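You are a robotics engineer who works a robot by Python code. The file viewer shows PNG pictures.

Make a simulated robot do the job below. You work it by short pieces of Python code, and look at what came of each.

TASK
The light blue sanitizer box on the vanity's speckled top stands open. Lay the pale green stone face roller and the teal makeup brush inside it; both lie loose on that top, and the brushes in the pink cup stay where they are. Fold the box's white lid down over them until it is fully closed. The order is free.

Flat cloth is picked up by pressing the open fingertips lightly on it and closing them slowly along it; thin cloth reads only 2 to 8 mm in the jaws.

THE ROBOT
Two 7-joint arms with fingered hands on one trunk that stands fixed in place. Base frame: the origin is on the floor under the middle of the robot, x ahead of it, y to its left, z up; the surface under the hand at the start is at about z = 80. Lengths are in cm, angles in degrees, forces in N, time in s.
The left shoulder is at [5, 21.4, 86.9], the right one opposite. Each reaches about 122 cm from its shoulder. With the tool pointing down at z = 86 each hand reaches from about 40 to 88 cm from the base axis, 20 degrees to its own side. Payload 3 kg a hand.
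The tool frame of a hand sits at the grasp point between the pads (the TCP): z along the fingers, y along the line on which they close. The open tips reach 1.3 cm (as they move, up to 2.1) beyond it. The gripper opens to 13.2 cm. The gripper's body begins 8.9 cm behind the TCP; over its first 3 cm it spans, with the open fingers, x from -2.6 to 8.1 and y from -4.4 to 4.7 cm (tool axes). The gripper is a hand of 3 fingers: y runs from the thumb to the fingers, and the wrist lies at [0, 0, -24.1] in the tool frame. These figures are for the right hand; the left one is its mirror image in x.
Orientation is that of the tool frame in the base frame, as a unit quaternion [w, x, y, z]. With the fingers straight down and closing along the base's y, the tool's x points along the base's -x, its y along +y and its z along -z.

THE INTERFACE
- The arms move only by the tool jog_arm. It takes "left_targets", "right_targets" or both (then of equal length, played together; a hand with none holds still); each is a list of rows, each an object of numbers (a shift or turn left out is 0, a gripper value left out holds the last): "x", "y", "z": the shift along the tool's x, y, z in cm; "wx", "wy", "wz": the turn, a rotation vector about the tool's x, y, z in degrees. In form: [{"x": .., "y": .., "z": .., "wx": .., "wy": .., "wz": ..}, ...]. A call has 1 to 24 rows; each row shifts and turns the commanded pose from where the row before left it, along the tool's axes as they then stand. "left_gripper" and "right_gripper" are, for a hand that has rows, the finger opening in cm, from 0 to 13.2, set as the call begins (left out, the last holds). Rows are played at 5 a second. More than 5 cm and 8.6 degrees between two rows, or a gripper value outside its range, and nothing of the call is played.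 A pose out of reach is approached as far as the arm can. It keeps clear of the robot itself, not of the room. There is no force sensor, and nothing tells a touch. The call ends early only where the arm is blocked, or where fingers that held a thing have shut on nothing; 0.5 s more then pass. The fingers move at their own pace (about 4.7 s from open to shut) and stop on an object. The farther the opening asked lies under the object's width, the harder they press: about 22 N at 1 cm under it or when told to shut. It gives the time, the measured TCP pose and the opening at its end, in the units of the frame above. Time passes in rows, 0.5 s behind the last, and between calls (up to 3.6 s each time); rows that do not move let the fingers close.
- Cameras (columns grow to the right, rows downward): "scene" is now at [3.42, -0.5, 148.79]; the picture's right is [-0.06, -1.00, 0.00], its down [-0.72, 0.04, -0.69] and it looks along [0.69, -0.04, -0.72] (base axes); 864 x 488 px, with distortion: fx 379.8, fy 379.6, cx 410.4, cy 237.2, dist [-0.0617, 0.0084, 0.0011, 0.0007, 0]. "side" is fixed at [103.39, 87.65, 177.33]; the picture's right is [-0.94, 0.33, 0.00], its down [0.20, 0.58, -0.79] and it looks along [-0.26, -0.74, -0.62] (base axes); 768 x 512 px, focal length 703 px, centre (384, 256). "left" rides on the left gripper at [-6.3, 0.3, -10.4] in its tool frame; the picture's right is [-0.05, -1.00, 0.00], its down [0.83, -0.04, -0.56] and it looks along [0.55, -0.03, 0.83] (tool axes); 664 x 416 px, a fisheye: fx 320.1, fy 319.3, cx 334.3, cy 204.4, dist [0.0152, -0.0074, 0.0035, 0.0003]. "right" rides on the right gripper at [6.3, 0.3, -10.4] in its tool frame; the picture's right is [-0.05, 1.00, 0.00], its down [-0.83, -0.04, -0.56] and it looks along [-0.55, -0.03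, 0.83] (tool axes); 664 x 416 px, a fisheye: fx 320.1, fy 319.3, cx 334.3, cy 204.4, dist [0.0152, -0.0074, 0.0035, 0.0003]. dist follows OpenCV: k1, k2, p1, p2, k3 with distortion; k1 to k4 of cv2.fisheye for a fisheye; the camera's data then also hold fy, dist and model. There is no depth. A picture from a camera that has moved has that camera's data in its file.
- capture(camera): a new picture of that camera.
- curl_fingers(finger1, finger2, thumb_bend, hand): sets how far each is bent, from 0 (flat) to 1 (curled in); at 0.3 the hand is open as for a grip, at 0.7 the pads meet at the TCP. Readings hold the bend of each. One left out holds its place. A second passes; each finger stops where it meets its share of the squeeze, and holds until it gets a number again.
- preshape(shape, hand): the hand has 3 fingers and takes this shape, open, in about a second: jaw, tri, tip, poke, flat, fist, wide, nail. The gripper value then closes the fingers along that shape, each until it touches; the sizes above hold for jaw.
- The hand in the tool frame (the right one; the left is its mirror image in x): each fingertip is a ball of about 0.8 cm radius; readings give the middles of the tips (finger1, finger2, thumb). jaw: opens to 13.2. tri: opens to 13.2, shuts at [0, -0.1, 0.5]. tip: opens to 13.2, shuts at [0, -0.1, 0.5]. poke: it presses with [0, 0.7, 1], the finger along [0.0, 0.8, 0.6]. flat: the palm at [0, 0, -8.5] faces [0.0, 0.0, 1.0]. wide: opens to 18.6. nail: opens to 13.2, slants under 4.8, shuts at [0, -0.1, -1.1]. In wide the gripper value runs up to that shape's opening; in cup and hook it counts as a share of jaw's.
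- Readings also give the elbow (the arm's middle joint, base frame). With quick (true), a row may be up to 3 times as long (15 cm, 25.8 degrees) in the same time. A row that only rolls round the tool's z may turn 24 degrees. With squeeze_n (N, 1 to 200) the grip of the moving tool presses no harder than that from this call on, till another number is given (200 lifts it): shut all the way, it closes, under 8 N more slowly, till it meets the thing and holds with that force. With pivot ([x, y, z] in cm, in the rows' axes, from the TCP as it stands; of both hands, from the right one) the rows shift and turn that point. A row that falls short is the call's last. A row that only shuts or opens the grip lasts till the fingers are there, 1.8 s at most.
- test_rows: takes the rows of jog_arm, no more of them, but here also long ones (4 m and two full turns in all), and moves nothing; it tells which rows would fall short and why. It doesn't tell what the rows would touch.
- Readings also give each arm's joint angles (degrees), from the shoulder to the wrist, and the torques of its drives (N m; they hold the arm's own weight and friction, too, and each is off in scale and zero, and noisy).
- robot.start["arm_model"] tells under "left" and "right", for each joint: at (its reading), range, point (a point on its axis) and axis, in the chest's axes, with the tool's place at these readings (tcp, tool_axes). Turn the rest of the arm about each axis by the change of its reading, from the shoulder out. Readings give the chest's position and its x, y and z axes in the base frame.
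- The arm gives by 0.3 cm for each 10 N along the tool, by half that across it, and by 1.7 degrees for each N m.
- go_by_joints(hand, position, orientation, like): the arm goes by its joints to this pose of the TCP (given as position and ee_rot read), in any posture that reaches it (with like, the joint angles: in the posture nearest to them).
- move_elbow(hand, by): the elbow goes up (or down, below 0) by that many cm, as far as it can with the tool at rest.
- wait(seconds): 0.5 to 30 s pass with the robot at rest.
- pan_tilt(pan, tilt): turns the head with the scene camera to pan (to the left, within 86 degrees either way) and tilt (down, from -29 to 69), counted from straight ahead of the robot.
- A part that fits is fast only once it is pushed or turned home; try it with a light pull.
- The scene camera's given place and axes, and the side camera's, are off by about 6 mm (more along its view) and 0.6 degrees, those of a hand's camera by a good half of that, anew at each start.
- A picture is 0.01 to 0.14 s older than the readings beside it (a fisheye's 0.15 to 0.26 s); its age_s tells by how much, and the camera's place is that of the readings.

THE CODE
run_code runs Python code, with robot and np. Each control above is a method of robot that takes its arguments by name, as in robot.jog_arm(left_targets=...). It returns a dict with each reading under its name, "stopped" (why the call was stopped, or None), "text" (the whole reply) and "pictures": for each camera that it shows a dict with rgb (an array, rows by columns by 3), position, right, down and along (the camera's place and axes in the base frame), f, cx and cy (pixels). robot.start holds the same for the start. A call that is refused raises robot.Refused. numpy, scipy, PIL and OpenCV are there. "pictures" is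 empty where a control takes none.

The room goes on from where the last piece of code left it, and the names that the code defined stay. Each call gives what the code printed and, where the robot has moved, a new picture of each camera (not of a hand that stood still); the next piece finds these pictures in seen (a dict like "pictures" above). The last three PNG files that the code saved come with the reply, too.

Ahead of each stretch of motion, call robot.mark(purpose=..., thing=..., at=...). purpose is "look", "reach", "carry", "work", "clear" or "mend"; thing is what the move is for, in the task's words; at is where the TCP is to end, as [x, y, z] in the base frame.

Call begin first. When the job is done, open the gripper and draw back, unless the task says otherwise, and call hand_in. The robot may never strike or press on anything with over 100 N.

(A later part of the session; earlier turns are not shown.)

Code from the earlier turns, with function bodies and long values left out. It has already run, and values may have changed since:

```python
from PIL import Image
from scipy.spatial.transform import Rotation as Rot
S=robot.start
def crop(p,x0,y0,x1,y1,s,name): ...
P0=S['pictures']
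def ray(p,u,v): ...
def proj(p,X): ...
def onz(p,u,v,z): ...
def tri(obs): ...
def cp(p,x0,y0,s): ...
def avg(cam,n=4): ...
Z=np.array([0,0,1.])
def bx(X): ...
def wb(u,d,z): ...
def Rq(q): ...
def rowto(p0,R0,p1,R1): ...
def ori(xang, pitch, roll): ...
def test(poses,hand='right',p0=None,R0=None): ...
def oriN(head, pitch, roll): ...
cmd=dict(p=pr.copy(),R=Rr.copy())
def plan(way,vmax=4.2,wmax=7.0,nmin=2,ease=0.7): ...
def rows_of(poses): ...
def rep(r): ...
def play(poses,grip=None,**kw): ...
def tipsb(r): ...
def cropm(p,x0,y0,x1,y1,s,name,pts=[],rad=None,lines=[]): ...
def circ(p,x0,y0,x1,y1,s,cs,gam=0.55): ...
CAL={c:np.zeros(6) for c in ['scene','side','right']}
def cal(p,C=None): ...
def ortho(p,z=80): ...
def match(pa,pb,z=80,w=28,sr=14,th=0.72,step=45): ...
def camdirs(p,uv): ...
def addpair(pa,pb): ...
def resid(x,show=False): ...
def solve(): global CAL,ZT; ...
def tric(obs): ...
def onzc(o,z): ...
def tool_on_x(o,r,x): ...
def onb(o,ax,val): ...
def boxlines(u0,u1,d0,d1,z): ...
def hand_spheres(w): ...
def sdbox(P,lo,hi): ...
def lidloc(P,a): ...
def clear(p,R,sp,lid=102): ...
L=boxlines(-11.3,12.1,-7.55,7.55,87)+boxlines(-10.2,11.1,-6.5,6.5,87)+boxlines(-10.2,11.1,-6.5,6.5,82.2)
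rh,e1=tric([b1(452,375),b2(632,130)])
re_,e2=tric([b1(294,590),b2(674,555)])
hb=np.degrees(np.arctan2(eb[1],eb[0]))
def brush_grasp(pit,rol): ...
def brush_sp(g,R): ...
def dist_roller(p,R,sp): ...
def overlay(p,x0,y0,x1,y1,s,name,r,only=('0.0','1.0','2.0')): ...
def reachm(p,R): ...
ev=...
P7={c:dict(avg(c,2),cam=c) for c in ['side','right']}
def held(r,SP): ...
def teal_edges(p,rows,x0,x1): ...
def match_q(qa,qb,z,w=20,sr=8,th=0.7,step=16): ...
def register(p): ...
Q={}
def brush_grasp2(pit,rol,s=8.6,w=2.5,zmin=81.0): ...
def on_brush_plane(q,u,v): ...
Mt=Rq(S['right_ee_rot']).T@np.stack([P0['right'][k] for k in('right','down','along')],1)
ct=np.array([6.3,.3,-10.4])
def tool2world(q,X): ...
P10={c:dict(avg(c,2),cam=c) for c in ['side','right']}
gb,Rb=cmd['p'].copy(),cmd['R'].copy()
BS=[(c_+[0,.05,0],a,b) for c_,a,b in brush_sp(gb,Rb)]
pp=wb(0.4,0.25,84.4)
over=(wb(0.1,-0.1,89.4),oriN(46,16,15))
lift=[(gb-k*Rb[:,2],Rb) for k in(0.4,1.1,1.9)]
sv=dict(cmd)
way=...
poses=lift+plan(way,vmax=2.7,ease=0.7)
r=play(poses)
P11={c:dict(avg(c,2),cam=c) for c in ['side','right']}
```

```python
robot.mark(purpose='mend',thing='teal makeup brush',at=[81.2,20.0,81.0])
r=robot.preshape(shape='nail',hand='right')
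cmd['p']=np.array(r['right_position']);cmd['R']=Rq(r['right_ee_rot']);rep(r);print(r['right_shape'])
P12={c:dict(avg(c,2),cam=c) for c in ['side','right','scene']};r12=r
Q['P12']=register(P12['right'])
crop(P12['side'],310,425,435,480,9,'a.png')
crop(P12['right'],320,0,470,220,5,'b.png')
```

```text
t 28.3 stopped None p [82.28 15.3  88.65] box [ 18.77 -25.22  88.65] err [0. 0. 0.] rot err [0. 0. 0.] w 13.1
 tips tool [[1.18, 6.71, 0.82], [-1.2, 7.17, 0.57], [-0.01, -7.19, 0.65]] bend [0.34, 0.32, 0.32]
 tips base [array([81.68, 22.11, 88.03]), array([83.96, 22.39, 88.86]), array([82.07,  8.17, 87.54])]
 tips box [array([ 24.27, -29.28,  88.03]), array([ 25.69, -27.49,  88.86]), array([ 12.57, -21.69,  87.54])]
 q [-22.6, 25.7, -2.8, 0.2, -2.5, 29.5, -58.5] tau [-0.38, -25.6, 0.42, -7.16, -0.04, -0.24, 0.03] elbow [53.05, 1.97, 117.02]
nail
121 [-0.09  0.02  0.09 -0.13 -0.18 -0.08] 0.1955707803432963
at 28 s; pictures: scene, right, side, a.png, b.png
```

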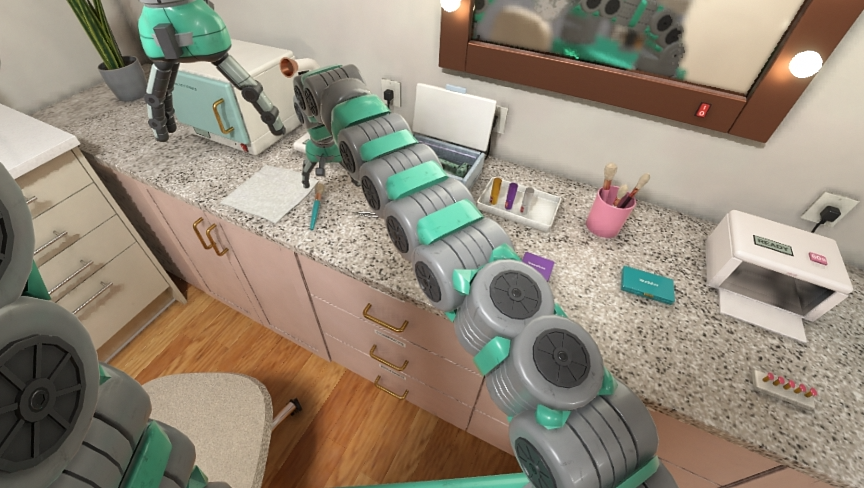

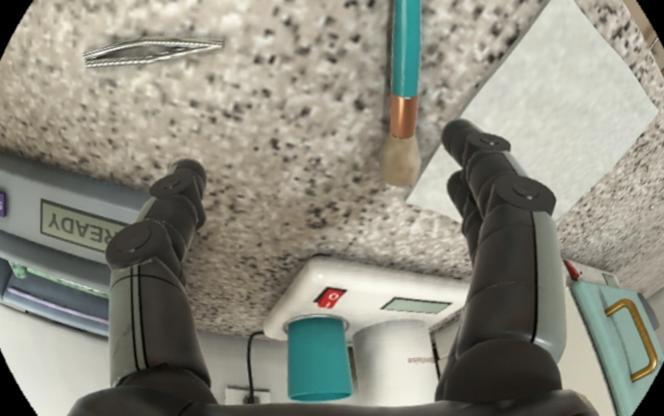

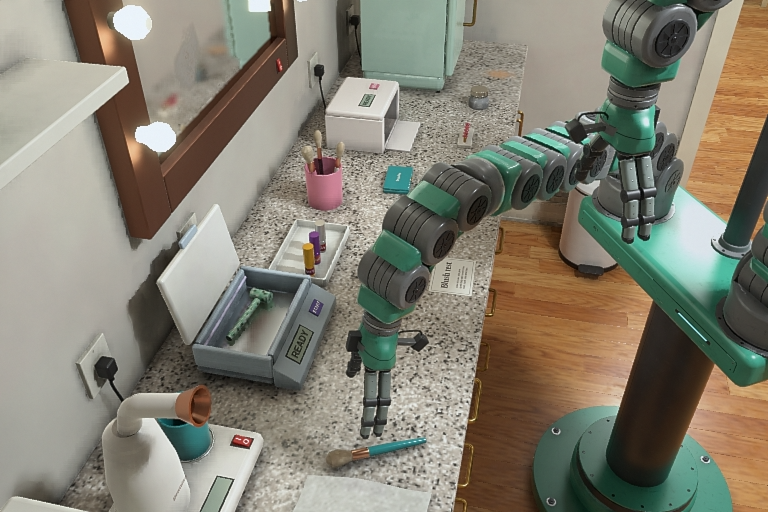

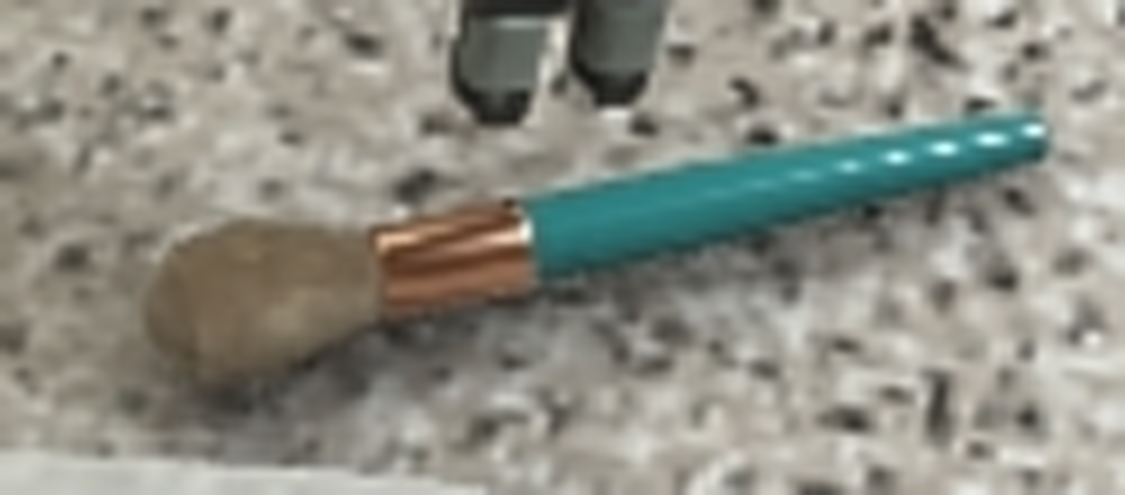

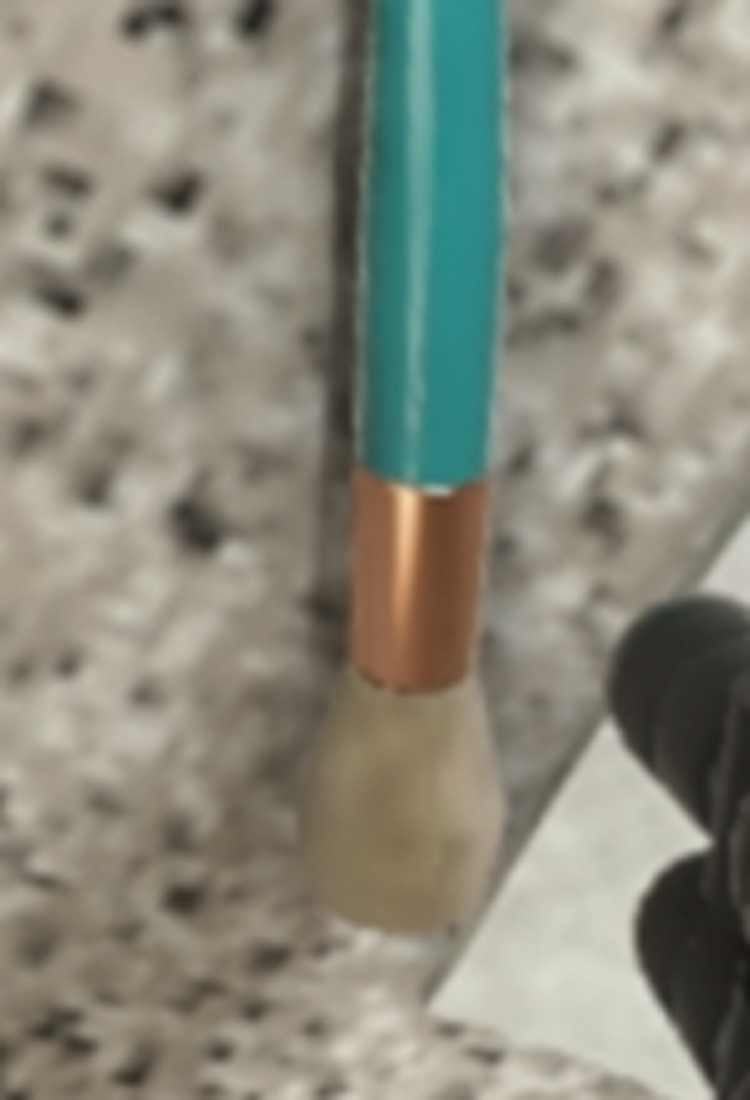

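```python
b3=cp(P12['side'],310,425,9);b4=cp(P12['right'],320,0,5)
bE=onzc(b3(1046,133),80.62);bF=onzc(b3(528,243),81.33);bG=onzc(b3(380,276),81.48);print(bE,bF,bG)
print(onz(Q['P12'],*b4(438,10)[1:],80.9),onz(Q['P12'],*b4(423,468)[1:],81.33),onz(Q['P12'],*b4(412,668)[1:],81.48))
eb=(bG-bE)/np.linalg.norm(bG-bE);hb=np.degrees(np.arctan2(eb[1],eb[0]));print(hb)
def nail_grasp(pit,rol,s=8.6,tz=-.5,zmin=80.9,w=2.5):
    R=oriN(hb,pit,rol);c=bE+s*eb;g=c-(tz-.2)*R[:,2]+.05*R[:,1]
    g[2]+=zmin-min((g+R@t)[2] for t in ([1.2,.8+w/2,tz],[0,-.9-w/2,tz]));return g,R
for pit,rol in [(9,-5),(10,-5),(10,-6),(11,-5),(11,-4),(12,-4)]:
    g_,R_=nail_grasp(pit,rol)
    f=test(plan([(g_-4*R_[:,2],oriN(hb,pit+3,rol)),(g_,R_)],vmax=2.2),p0=cmd['p'],R0=cmd['R'])[0]
    print(pit,rol,g_,round(reachm(g_,R_),2),f and f[:110])
```

```text
[72.83 20.81 80.62] [82.83 20.46 81.33] [85.6  20.36 81.48]
[77.59 20.63 80.9 ] [82.96 20.37 81.33] [85.75 20.27 81.48]
-1.994491898336158
9 -5 [81.52 20.62 80.6 ] 82.19 row 5, 6 (row 5: the arm can't take that pose from this posture; short by 1.7 cm and 1.0 degrees; no clear pos
10 -5 [81.53 20.62 80.6 ] 81.82 row 6, 7 (row 6: the arm can't take that pose from this posture; short by 0.7 cm and 1.0 degrees; no clear pos
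10 -6 [81.53 20.63 80.64] 81.62 row 6 (row 6: the arm can't take that pose from this posture; short by 1.1 cm and 1.0 degrees; no clear postur
11 -5 [81.54 20.61 80.6 ] 81.46 row 7 (row 7: the arm can't take that pose from this posture; short by 0.6 cm and 1.0 degrees; no clear postur
11 -4 [81.54 20.6  80.56] 81.67 row 7 (row 7: the arm can't take that pose from this posture; short by 0.9 cm and 1.0 degrees; no clear postur
12 -4 [81.55 20.6  80.56] 81.3 None
at 28 s; pictures: scene, side
```

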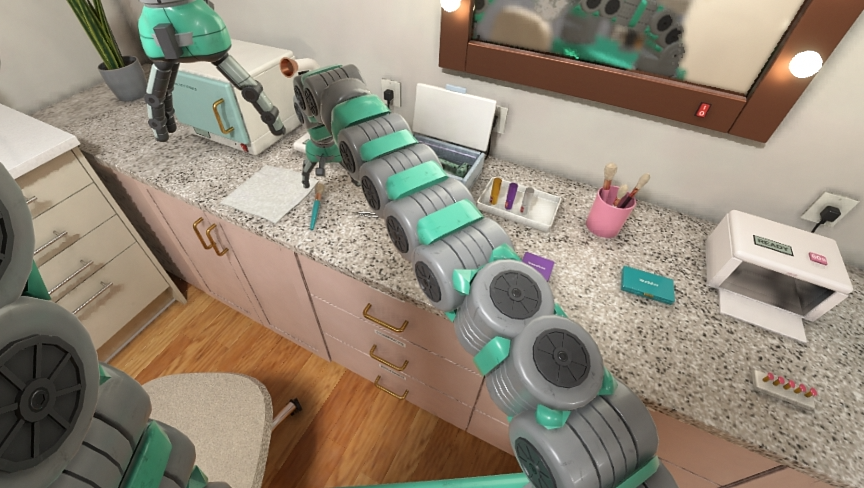

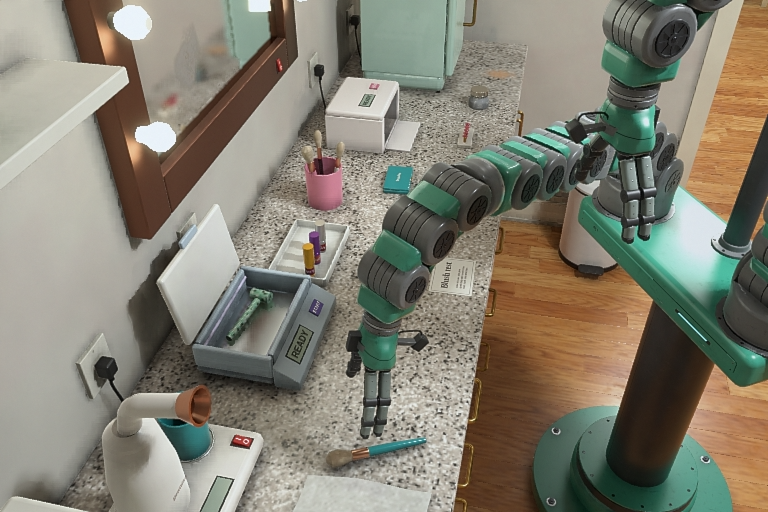

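```python
gb,Rb=nail_grasp(12,-5)
robot.mark(purpose='mend',thing='teal makeup brush',at=gb.tolist())
r=play(plan([(gb-3.8*Rb[:,2],oriN(hb,14,-5))],vmax=0.7,ease=0.6),grip=2.6,squeeze_n=10)
P13={c:dict(avg(c,2),cam=c) for c in ['side','right','scene']};r13=robot.capture(camera='right');print({k:v for k,v in r13.items() if k.startswith('right') or k=='time_s'})
Image.fromarray(circ(P13['right'],90,60,580,416,2.5,[])).save('a.png')
cropm(cal(P13['side']),300,370,450,490,7,'b.png')
```

```text
11 rows
t 30.9 stopped None p [80.54 20.35 84.06] box [ 22.17 -29.34  84.06] err [-0.21  0.03 -0.24] rot err [-0.2   0.05  0.08] w 2.61
 tips tool [[1.24, 2.07, -1.04], [-1.16, 2.06, -0.96], [0.05, -2.23, -1.22]] bend [0.68, 0.67, 0.51]
 tips base [array([79.16, 22.4 , 84.96]), array([81.5 , 22.26, 85.45]), array([80.12, 18.04, 85.02])]
 tips box [array([ 23.2 , -31.59,  84.96]), array([ 24.3 , -29.51,  85.45]), array([ 19.97, -28.5 ,  85.02])]
 q [-23.9, 26.5, -4.2, 0.9, -2.2, 27.5, -54.9] tau [-0.05, -24.7, 0.47, -7.64, 0.03, -0.1, 0.01] elbow [52.34, 5.09, 114.09]
{}
at 31 s; pictures: scene, right, side, a.png, b.png
```

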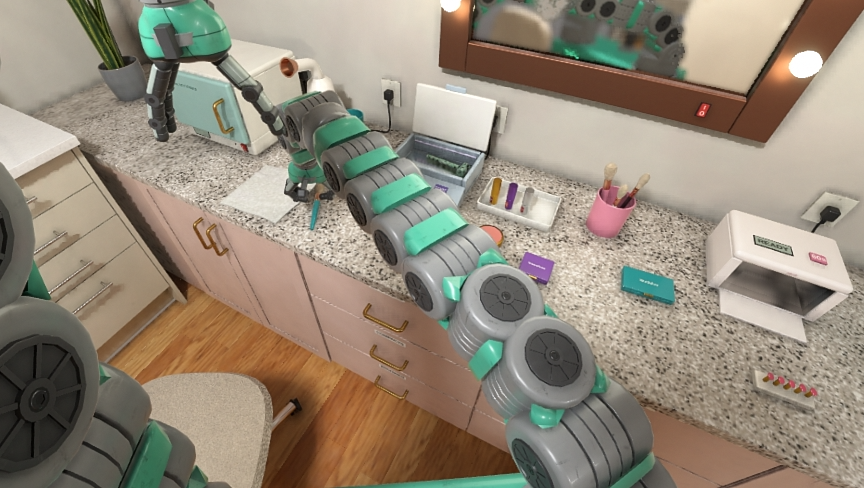

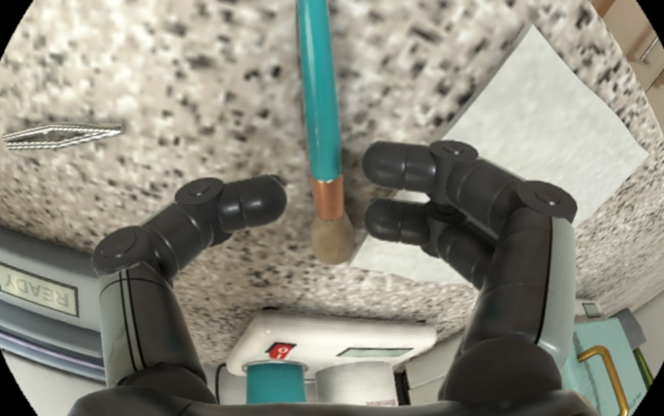

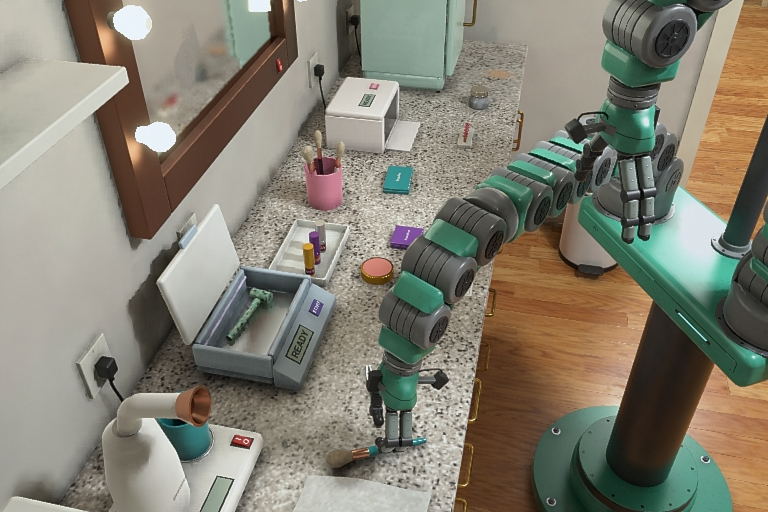

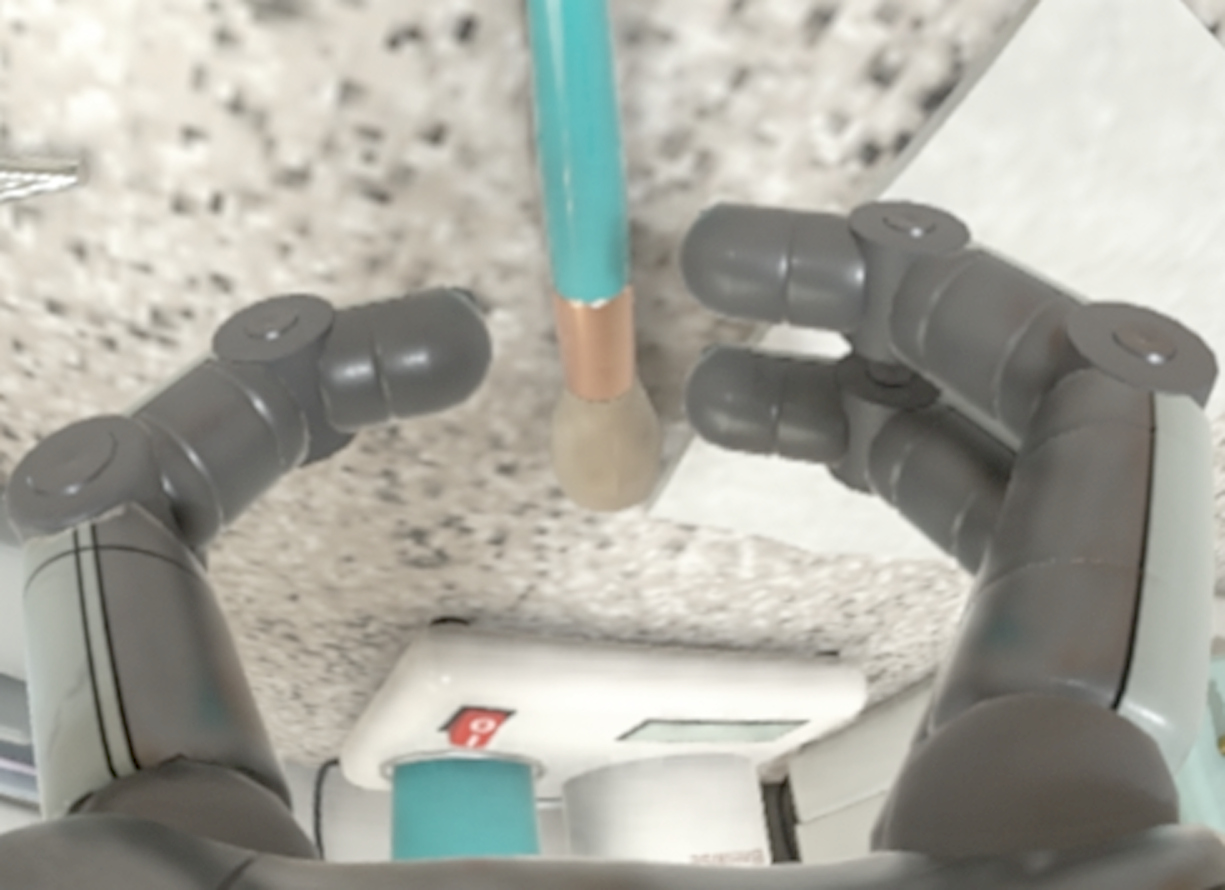

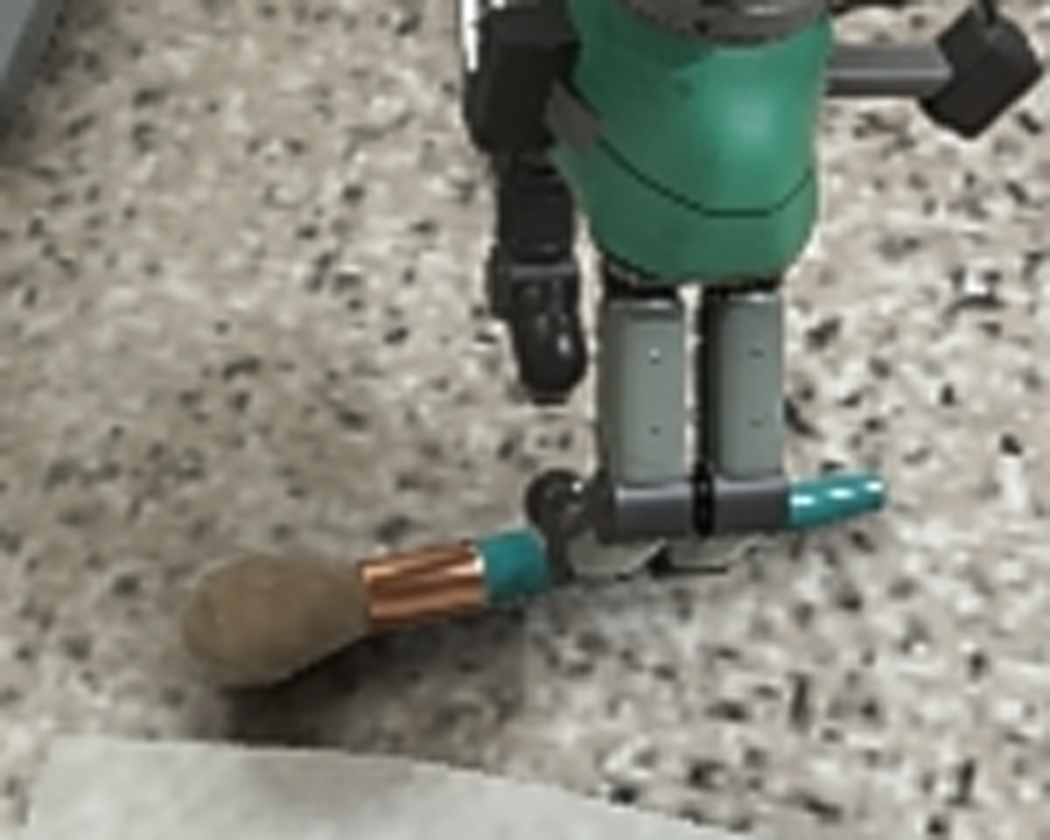

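```python
r13=r
a9=cp(P13['right'],90,60,2.5)
for n,o,x in [('f tip',a9(738,259),1.2),('f2 tip',a9(735,397),-1.2),('t tip',a9(435,350),0),('f dip',a9(910,226),2.25),('f pip',a9(1142,347),2.3),('f pip out',a9(1217,372),2.25),('t dip',a9(273,328),1.1),('t pip',a9(82,477),1.2),('t nail',a9(470,293),0.4),('f nail',a9(712,207),1.6)]:
    print(n,tool_on_x(o,r13,x))
Q['P13']=register(P13['right'])
for a,b,v in teal_edges(P13['right'],range(5,175,28),270,380):
    o,d=ray(Q['P13'],(a+b)/2,v);X=onz(Q['P13'],(a+b)/2,v,81);X=onz(Q['P13'],(a+b)/2,v,80.62+.066*((X-bE)@eb));print(round((X-bE)@eb,2),round((X-bE)@np.cross(Z,eb),2))
print('tissue',[((onz(Q['P13'],u,v,80.2)-bE)@np.stack([eb,np.cross(Z,eb)],1)) for u,v in [(349,266),(441,138),(531,25)]])
Image.fromarray(circ(P13['right'],220,125,440,250,6,[])).save('a.png')
```

```text
f tip [ 1.2   2.1  -1.51]
f2 tip [-1.2   2.17 -1.25]
t tip [ 0.   -2.05 -1.44]
f dip [ 2.25  3.82 -2.91]
f pip [ 2.3   5.23 -5.57]
f pip out [ 2.25  5.9  -5.95]
t dip [ 1.1  -3.83 -2.46]
t pip [ 1.2  -5.05 -5.44]
t nail [ 0.4  -1.62 -0.58]
f nail [ 1.6   1.85 -0.71]
54 [-0.1  -0.03  0.19 -0.18 -0.14 -0.09] 0.30429580220055474
2.06 0.01
3.2 -0.0
4.38 -0.03
5.65 -0.03
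7.01 -0.05
8.5 -0.05
10.18 -0.12
tissue [array([21.1 ,  1.02]), array([9.4 , 6.26]), array([ 2.77, 10.16])]
at 31 s; pictures: a.png
```

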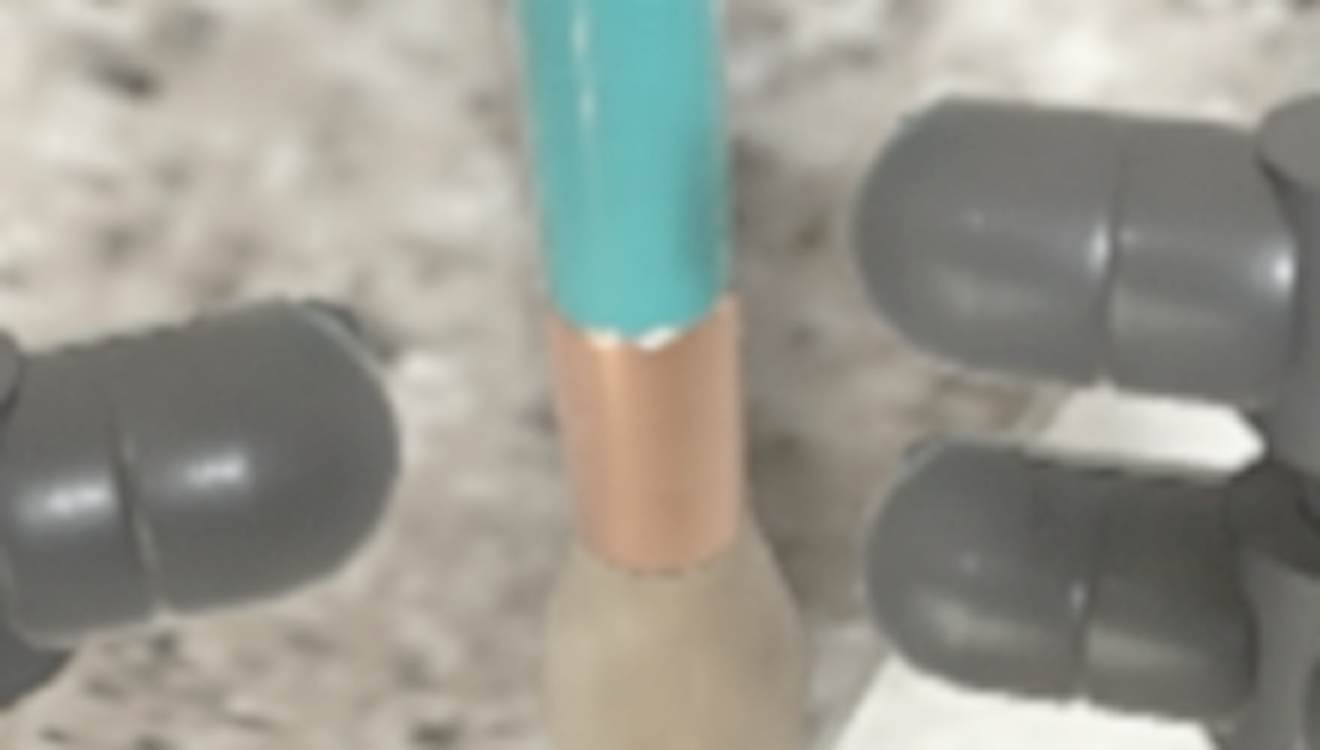

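```python
def regpose(q):
    p=tool2world(q,[0,0,0]);R=np.stack([tool2world(q,v)-p for v in np.eye(3)],1);return p,R
p13,R13=regpose(Q['P13']);bias=p13-cmd['p'];print('bias',bias,Rot.from_matrix(cmd['R'].T@R13).as_rotvec(degrees=True))
nb=np.cross(Z,eb);nb/=np.linalg.norm(nb)
def nail_pose(c,hdg,pit,rol,w,h=1.22):
    R=oriN(hdg,pit,rol);g=c+1.15*R[:,2]+.05*R[:,1]
    g[2]+=ZT+h-min((g+R@t)[2] for t in ([1.2,.8+w/2,-1.03],[1.2,1.35,-1.03],[-1.2,1.35,-1.03],[0,-.9-w/2,-1.08]));return g-bias,R
c0=bE+9.7*eb-0.08*nb
gb,Rb=nail_pose(c0,hb,15,-6,2.6);print(gb,reachm(gb,Rb))
robot.mark(purpose='mend',thing='teal makeup brush',at=gb.tolist())
r=play(plan([(gb-1.5*Rb[:,2],Rb),(gb,Rb)],vmax=1.3,ease=0.45))
P14={c:dict(avg(c,2),cam=c) for c in ['side','right']};r14=r
Q['P14']=register(P14['right']);print([round(float(tool2world(Q['P14'],t)[2]-ZT),2) for t in ([1.2,2.1,-1.03],[-1.2,2.1,-1.03],[0,-2.2,-1.15])],regpose(Q['P14'])[0]-cmd['p'])
Image.fromarray(circ(P14['right'],180,60,500,320,3.5,[])).save('a.png')
```

```text
bias [-0.13  0.03  0.04] [-0.13 -0.05  0.07]
[82.93 20.51 80.51] 80.88079706758136
6 rows
t 32.4 stopped None p [82.78 20.45 80.53] box [ 23.42 -27.48  80.53] err [-0.15 -0.06  0.02] rot err [ 0.08 -0.09  0.09] w 2.61
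 tips tool [[1.24, 2.07, -1.04], [-1.16, 2.06, -0.96], [0.05, -2.23, -1.22]] bend [0.67, 0.67, 0.51]
 tips base [array([81.39, 22.49, 81.42]), array([83.72, 22.34, 81.97]), array([82.33, 18.13, 81.46])]
 tips box [array([ 24.44, -29.73,  81.42]), array([ 25.52, -27.66,  81.97]), array([ 21.2 , -26.65,  81.46])]
 q [-23.8, 29.3, -3.8, -2.0, -3.2, 28.1, -55.7] tau [-0.31, -24.9, -0.36, -11.19, 0.05, 0.29, 0.04] elbow [53.49, 4.81, 109.1]
45 [-0.09  0.04  0.26 -0.11 -0.05 -0.01] 0.3136977914038124
[1.61, 2.24, 1.6] [-0.08  0.07  0.34]
at 32 s; pictures: scene, right, side, a.png
```

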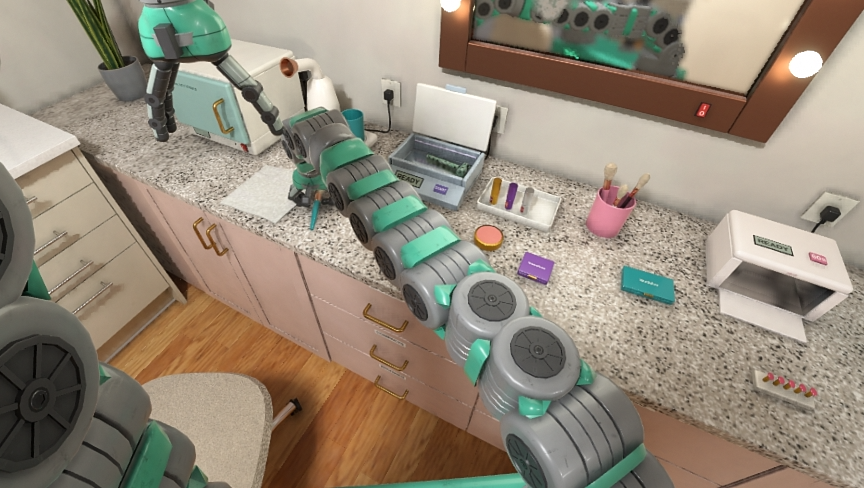

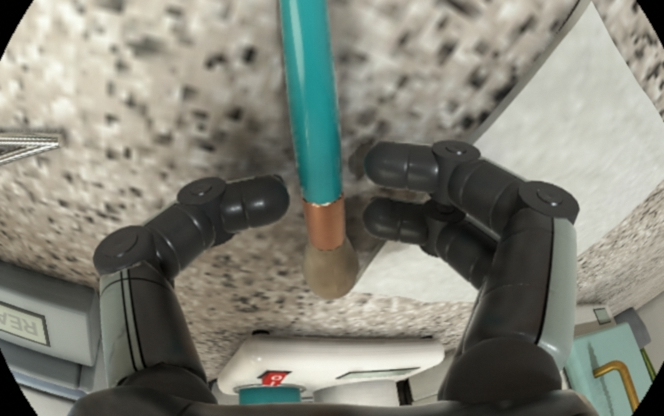

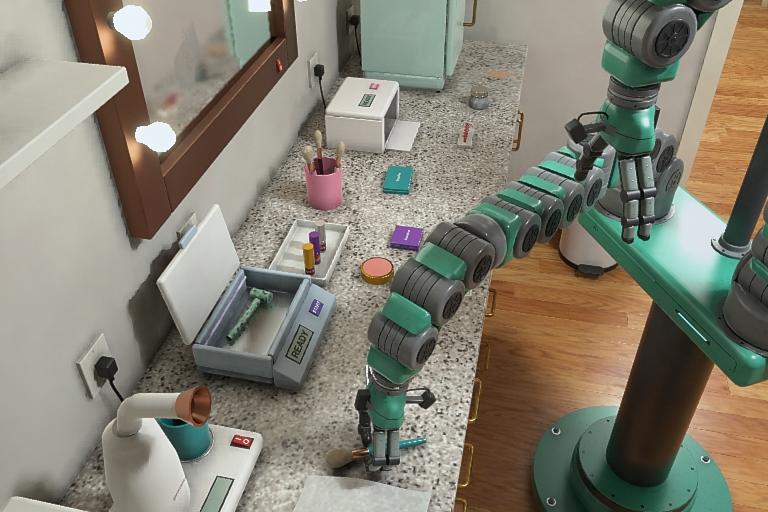

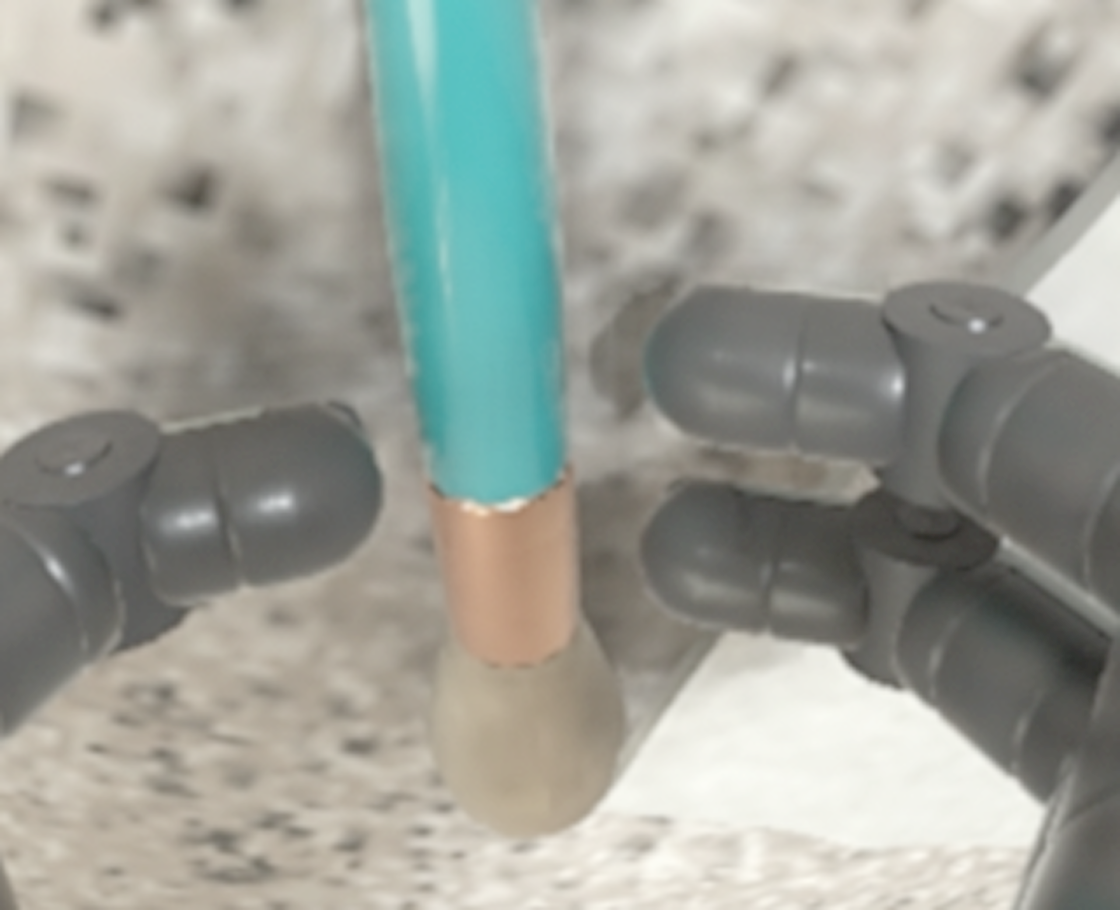

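```python
r=play([(cmd['p']+[0,-.03,-.25],Rb),(cmd['p']+[0,-.05,-.42],Rb)])
def chk(nm,w):
    PP={c:dict(avg(c,2),cam=c) for c in ['side','right']}
    Q[nm]=register(PP['right']);print('tips over top',[round(float(tool2world(Q[nm],t)[2]-ZT),2) for t in ([1.2,.8+w/2,-1.03],[-1.2,.8+w/2,-1.03],[0,-.9-w/2,-1.15])],'bias',regpose(Q[nm])[0]-cmd['p']);return PP
P15=chk('P15',2.6);r15=r
Image.fromarray(circ(P15['right'],180,60,500,320,3.5,[])).save('a.png')
```

```text
2 rows
t 33.1 stopped None p [82.87 20.48 80.05] box [ 23.5  -27.42  80.05] err [-0.06  0.02 -0.04] rot err [ 0.08 -0.2   0.09] w 2.61
 tips tool [[1.24, 2.07, -1.04], [-1.16, 2.06, -0.96], [0.05, -2.23, -1.22]] bend [0.67, 0.67, 0.51]
 tips base [array([81.47, 22.52, 80.94]), array([83.81, 22.37, 81.49]), array([82.42, 18.16, 80.98])]
 tips box [array([ 24.51, -29.67,  80.94]), array([ 25.6 , -27.6 ,  81.49]), array([ 21.28, -26.59,  80.98])]
 q [-23.7, 29.3, -3.9, -1.7, -3.2, 27.7, -55.6] tau [-0.05, -25.78, 0.0, -8.73, 0.02, -0.14, 0.04] elbow [53.64, 5.02, 108.77]
43 [-0.1  -0.11  0.2  -0.23 -0.13 -0.01] 0.27860882434017764
tips over top [1.07, 1.69, 1.05] bias [-0.07  0.08  0.22]
at 33 s; pictures: scene, right, side, a.png
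```

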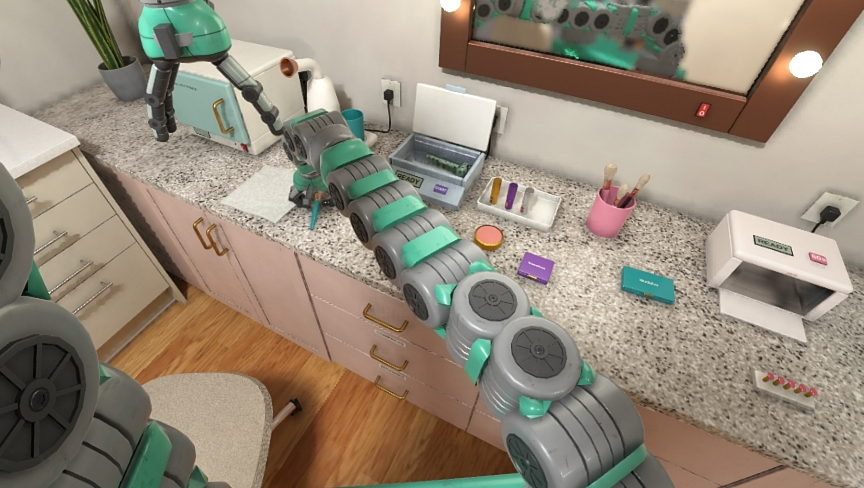

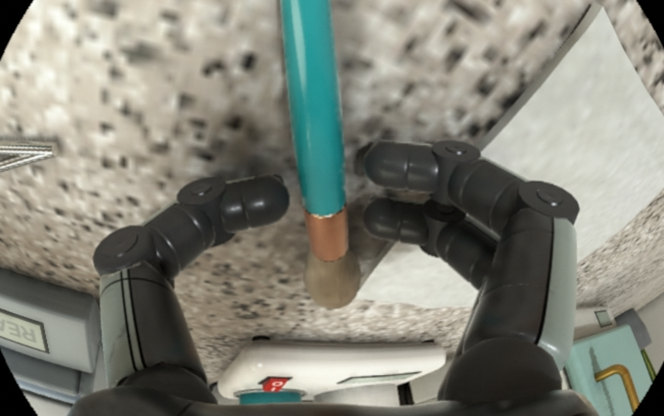

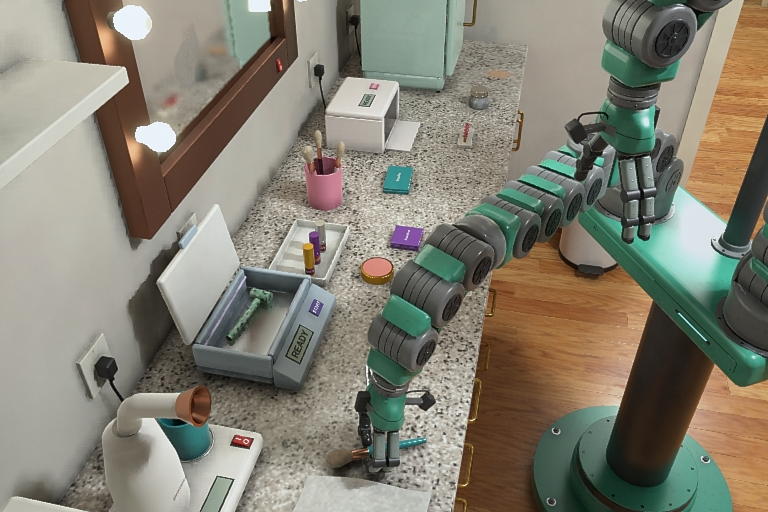

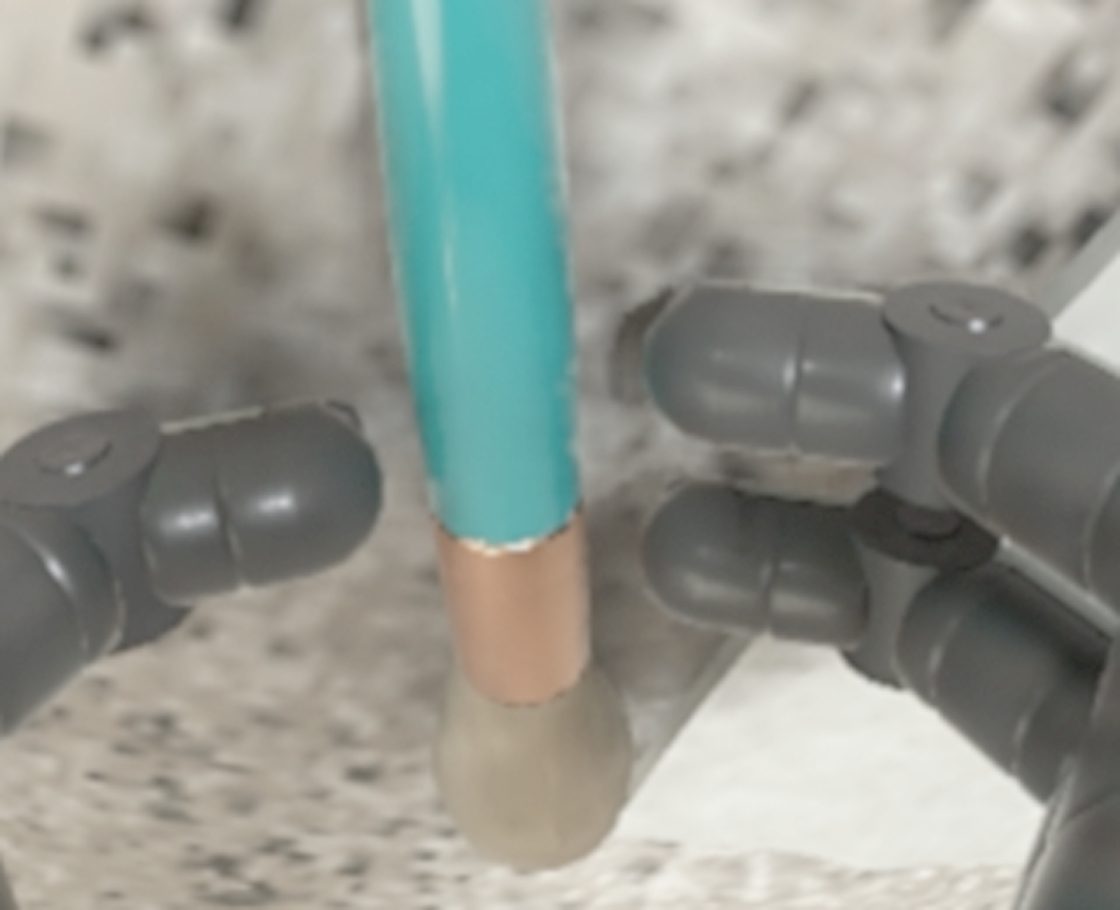

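```python
r=play([(cmd['p'],cmd['R'])],grip=0,squeeze_n=5)
P16=chk('P16',1.2);r16=r
Image.fromarray(circ(P16['right'],180,60,500,320,3.5,[])).save('a.png')
cropm(cal(P16['side']),300,380,450,490,7,'b.png')
```

```text
1 rows
t 34.6 stopped None p [82.87 20.49 80.  ] box [ 23.5  -27.42  80.  ] err [-0.06  0.03 -0.09] rot err [ 0.08 -0.2   0.09] w 1.2
 tips tool [[1.26, 1.33, -1.15], [-1.19, 1.32, -1.02], [0.0, -1.61, -1.22]] bend [0.72, 0.72, 0.55]
 tips base [array([81.4 , 21.79, 80.91]), array([83.79, 21.64, 81.43]), array([82.49, 18.78, 81.  ])]
 tips box [array([ 23.84, -29.35,  80.91]), array([ 24.96, -27.23,  81.43]), array([ 21.84, -26.86,  81.  ])]
 q [-23.7, 29.3, -3.9, -1.7, -3.2, 27.7, -55.6] tau [-0.4, -24.02, 0.03, -5.88, -0.02, 0.15, 0.02] elbow [53.64, 5.02, 108.77]
45 [-0.11 -0.12  0.07 -0.23 -0.14 -0.01] 0.31571313461798967
tips over top [0.82, 1.44, 0.94] bias [-0.08  0.08  0.04]
at 35 s; pictures: scene, right, side, a.png, b.png
```

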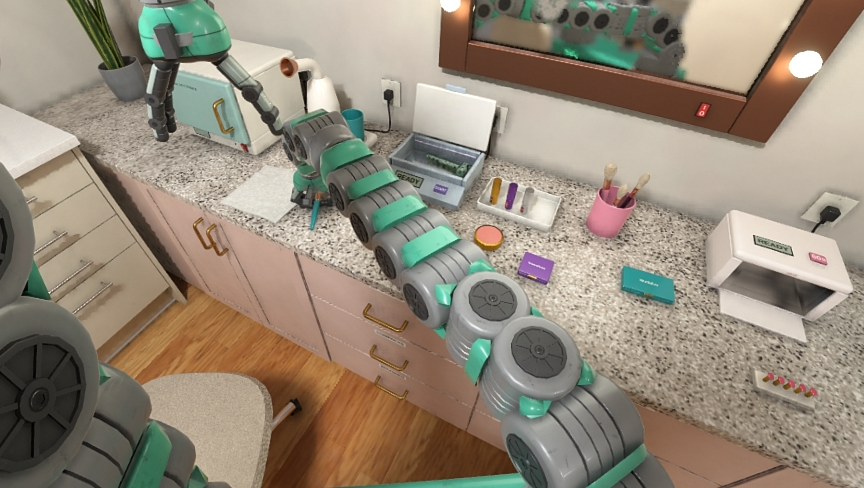

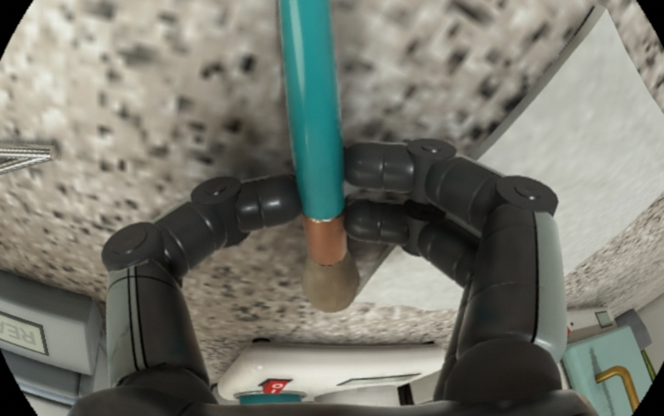

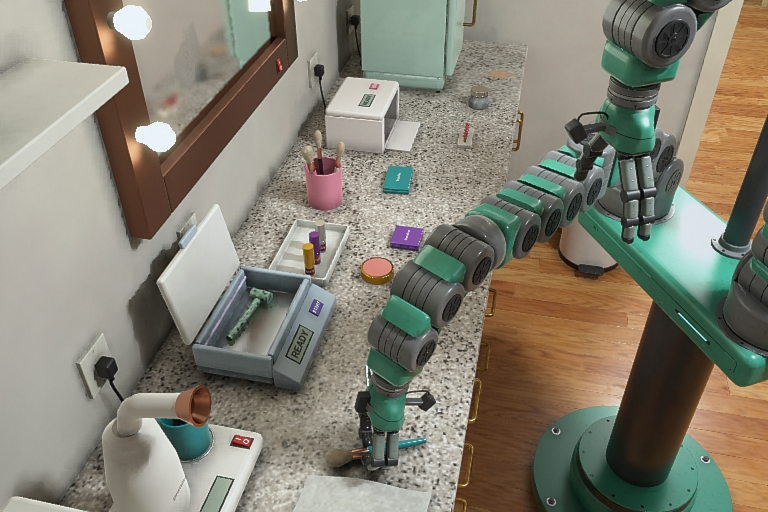

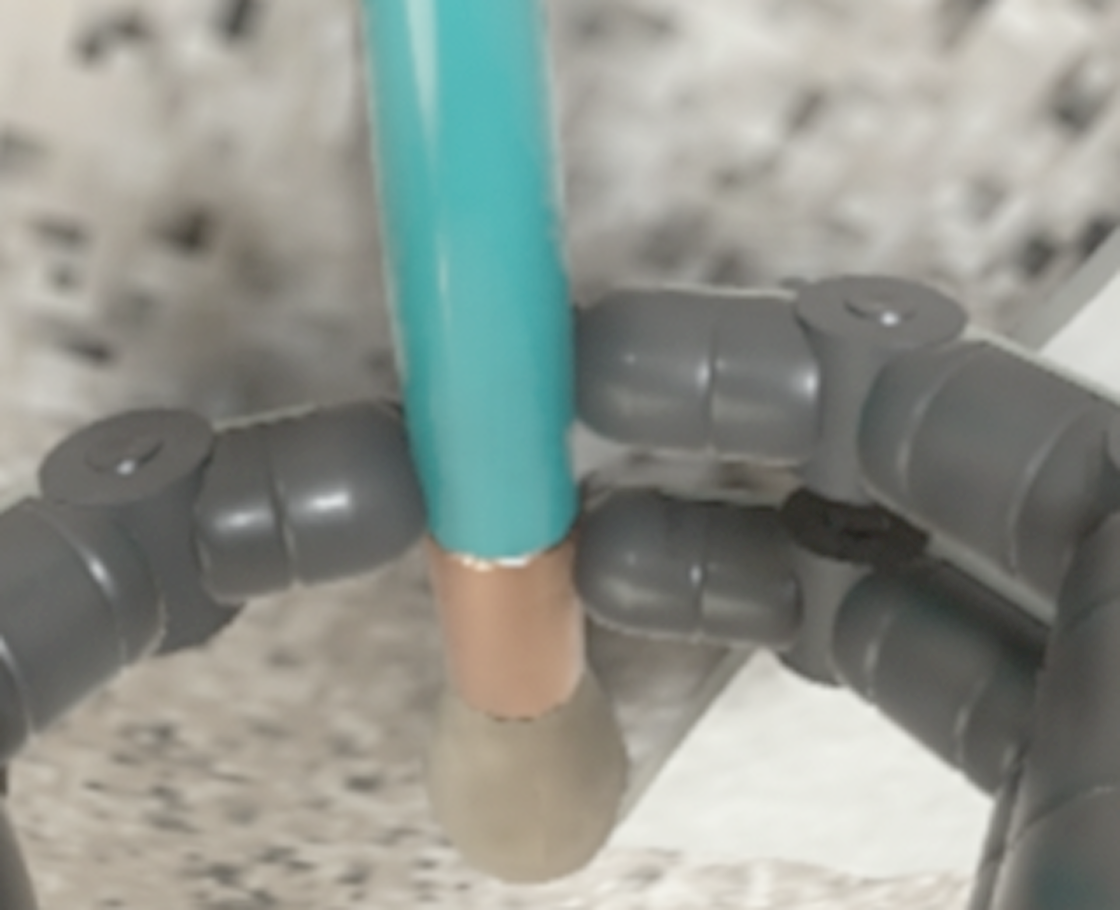

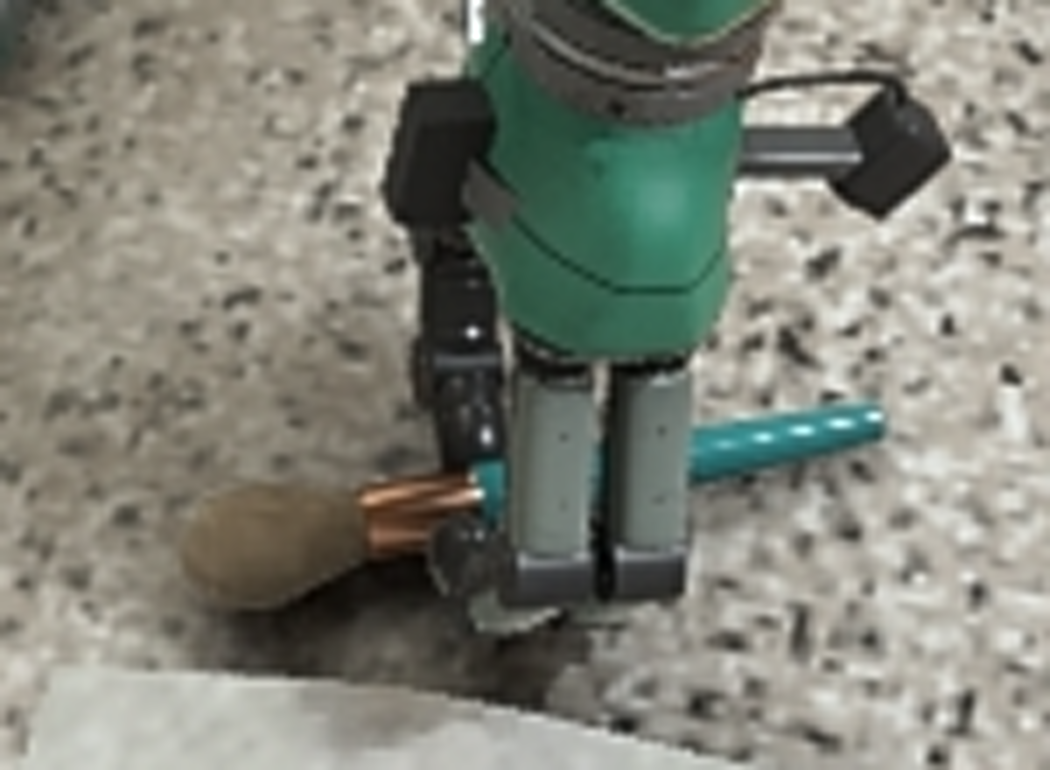

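```python
def nail_spheres(w):
    k=(w-1.2)/1.4;I=lambda a,b:np.array(a)*(1-k)+np.array(b)*k
    f=[(I((1.35,-1.1),(2.07,-1.02)),.85),(I((3.3,-2.35),(3.9,-2.55)),.92),(I((5.05,-5.1),(5.36,-5.3)),1.05),(np.array([2.6,-9]),1.15)]
    t=[(I((-1.55,-1.2),(-2.2,-1.2)),.92),(I((-3.45,-2.1),(-4.0,-2.2)),1.0),(I((-5.1,-5.0),(-5.35,-5.1)),1.15),(np.array([-2.5,-9]),1.2)]
    out=[]
    for x,ch,nm in((1.2,f,'f1'),(-1.2,f,'f2'),(0,t,'th')):
        for i in range(3):
            for s in np.linspace(0,1,5):
                yz=ch[i][0]*(1-s)+ch[i+1][0]*s;out.append(([x,*yz],ch[i][1]*(1-s)+ch[i+1][1]*s,nm+'%.1f'%(i+s)))
    return out+hand_spheres(w)[45:]
def brush_in_tool(relp,s0=9.6):
    a=np.radians(relp);ax=np.array([-np.cos(a),0,np.sin(a)])
    return [(np.array([0,-.08,-1.25])+ax*(s-s0),rr,'brush%d'%s) for s,rr in [(0.3,.48),(1.5,.55),(3,.62),(6,.73),(9,.77),(11,.8),(12.5,.85),(14,1.1),(15.7,1.4)]]
def ev2(x,BS,w=2.0):
    R=oriN(*x[:3]);p=wb(*x[3:6])+1.25*R[:,2];HS=nail_spheres(w);c1=clear(p,R,HS);c2=clear(p,R,BS)
    return dict(front=c1['front'][0],cam=c1['right'][0],th=dist_roller(p,R,HS[30:37])[0],br=dist_roller(p,R,BS)[0],fl=min(c1['floor'][0],c2['floor'][0]),lr=min(c2['left'][0],c2['right'][0]),drop=x[5]-83.35,reach=reachm(p,R))
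for relp,xs in [(11.2,[(45,20,12,1.5,1.0,84.3),(44,21,11,1.5,.9,84.45),(44,22,10,1.5,.8,84.6)]),(0,[(43,8,25,1.5,1.6,84.3),(43,10,23,1.5,1.5,84.6)])]:
    for x in xs: print(relp,x,{k:round(float(v),2) for k,v in ev2(x,brush_in_tool(relp)).items()})
```

```text
11.2 (45, 20, 12, 1.5, 1.0, 84.3) {'front': 0.23, 'cam': 2.58, 'th': 0.11, 'br': -0.28, 'fl': 0.24, 'lr': 2.2, 'drop': 0.95, 'reach': 81.69}
11.2 (44, 21, 11, 1.5, 0.9, 84.45) {'front': 0.14, 'cam': 2.54, 'th': 0.25, 'br': -0.06, 'fl': 0.23, 'lr': 2.26, 'drop': 1.1, 'reach': 81.57}
11.2 (44, 22, 10, 1.5, 0.8, 84.6) {'front': 0.07, 'cam': 2.47, 'th': 0.4, 'br': 0.03, 'fl': 0.22, 'lr': 2.28, 'drop': 1.25, 'reach': 81.48}
0 (43, 8, 25, 1.5, 1.6, 84.3) {'front': 0.49, 'cam': 4.94, 'th': 0.44, 'br': -0.75, 'fl': 0.18, 'lr': 2.18, 'drop': 0.95, 'reach': 82.66}
0 (43, 10, 23, 1.5, 1.5, 84.6) {'front': 0.42, 'cam': 4.8, 'th': 0.68, 'br': -0.72, 'fl': 0.46, 'lr': 2.21, 'drop': 1.25, 'reach': 82.53}
at 35 s; pictures: none, as the robot has not moved
```

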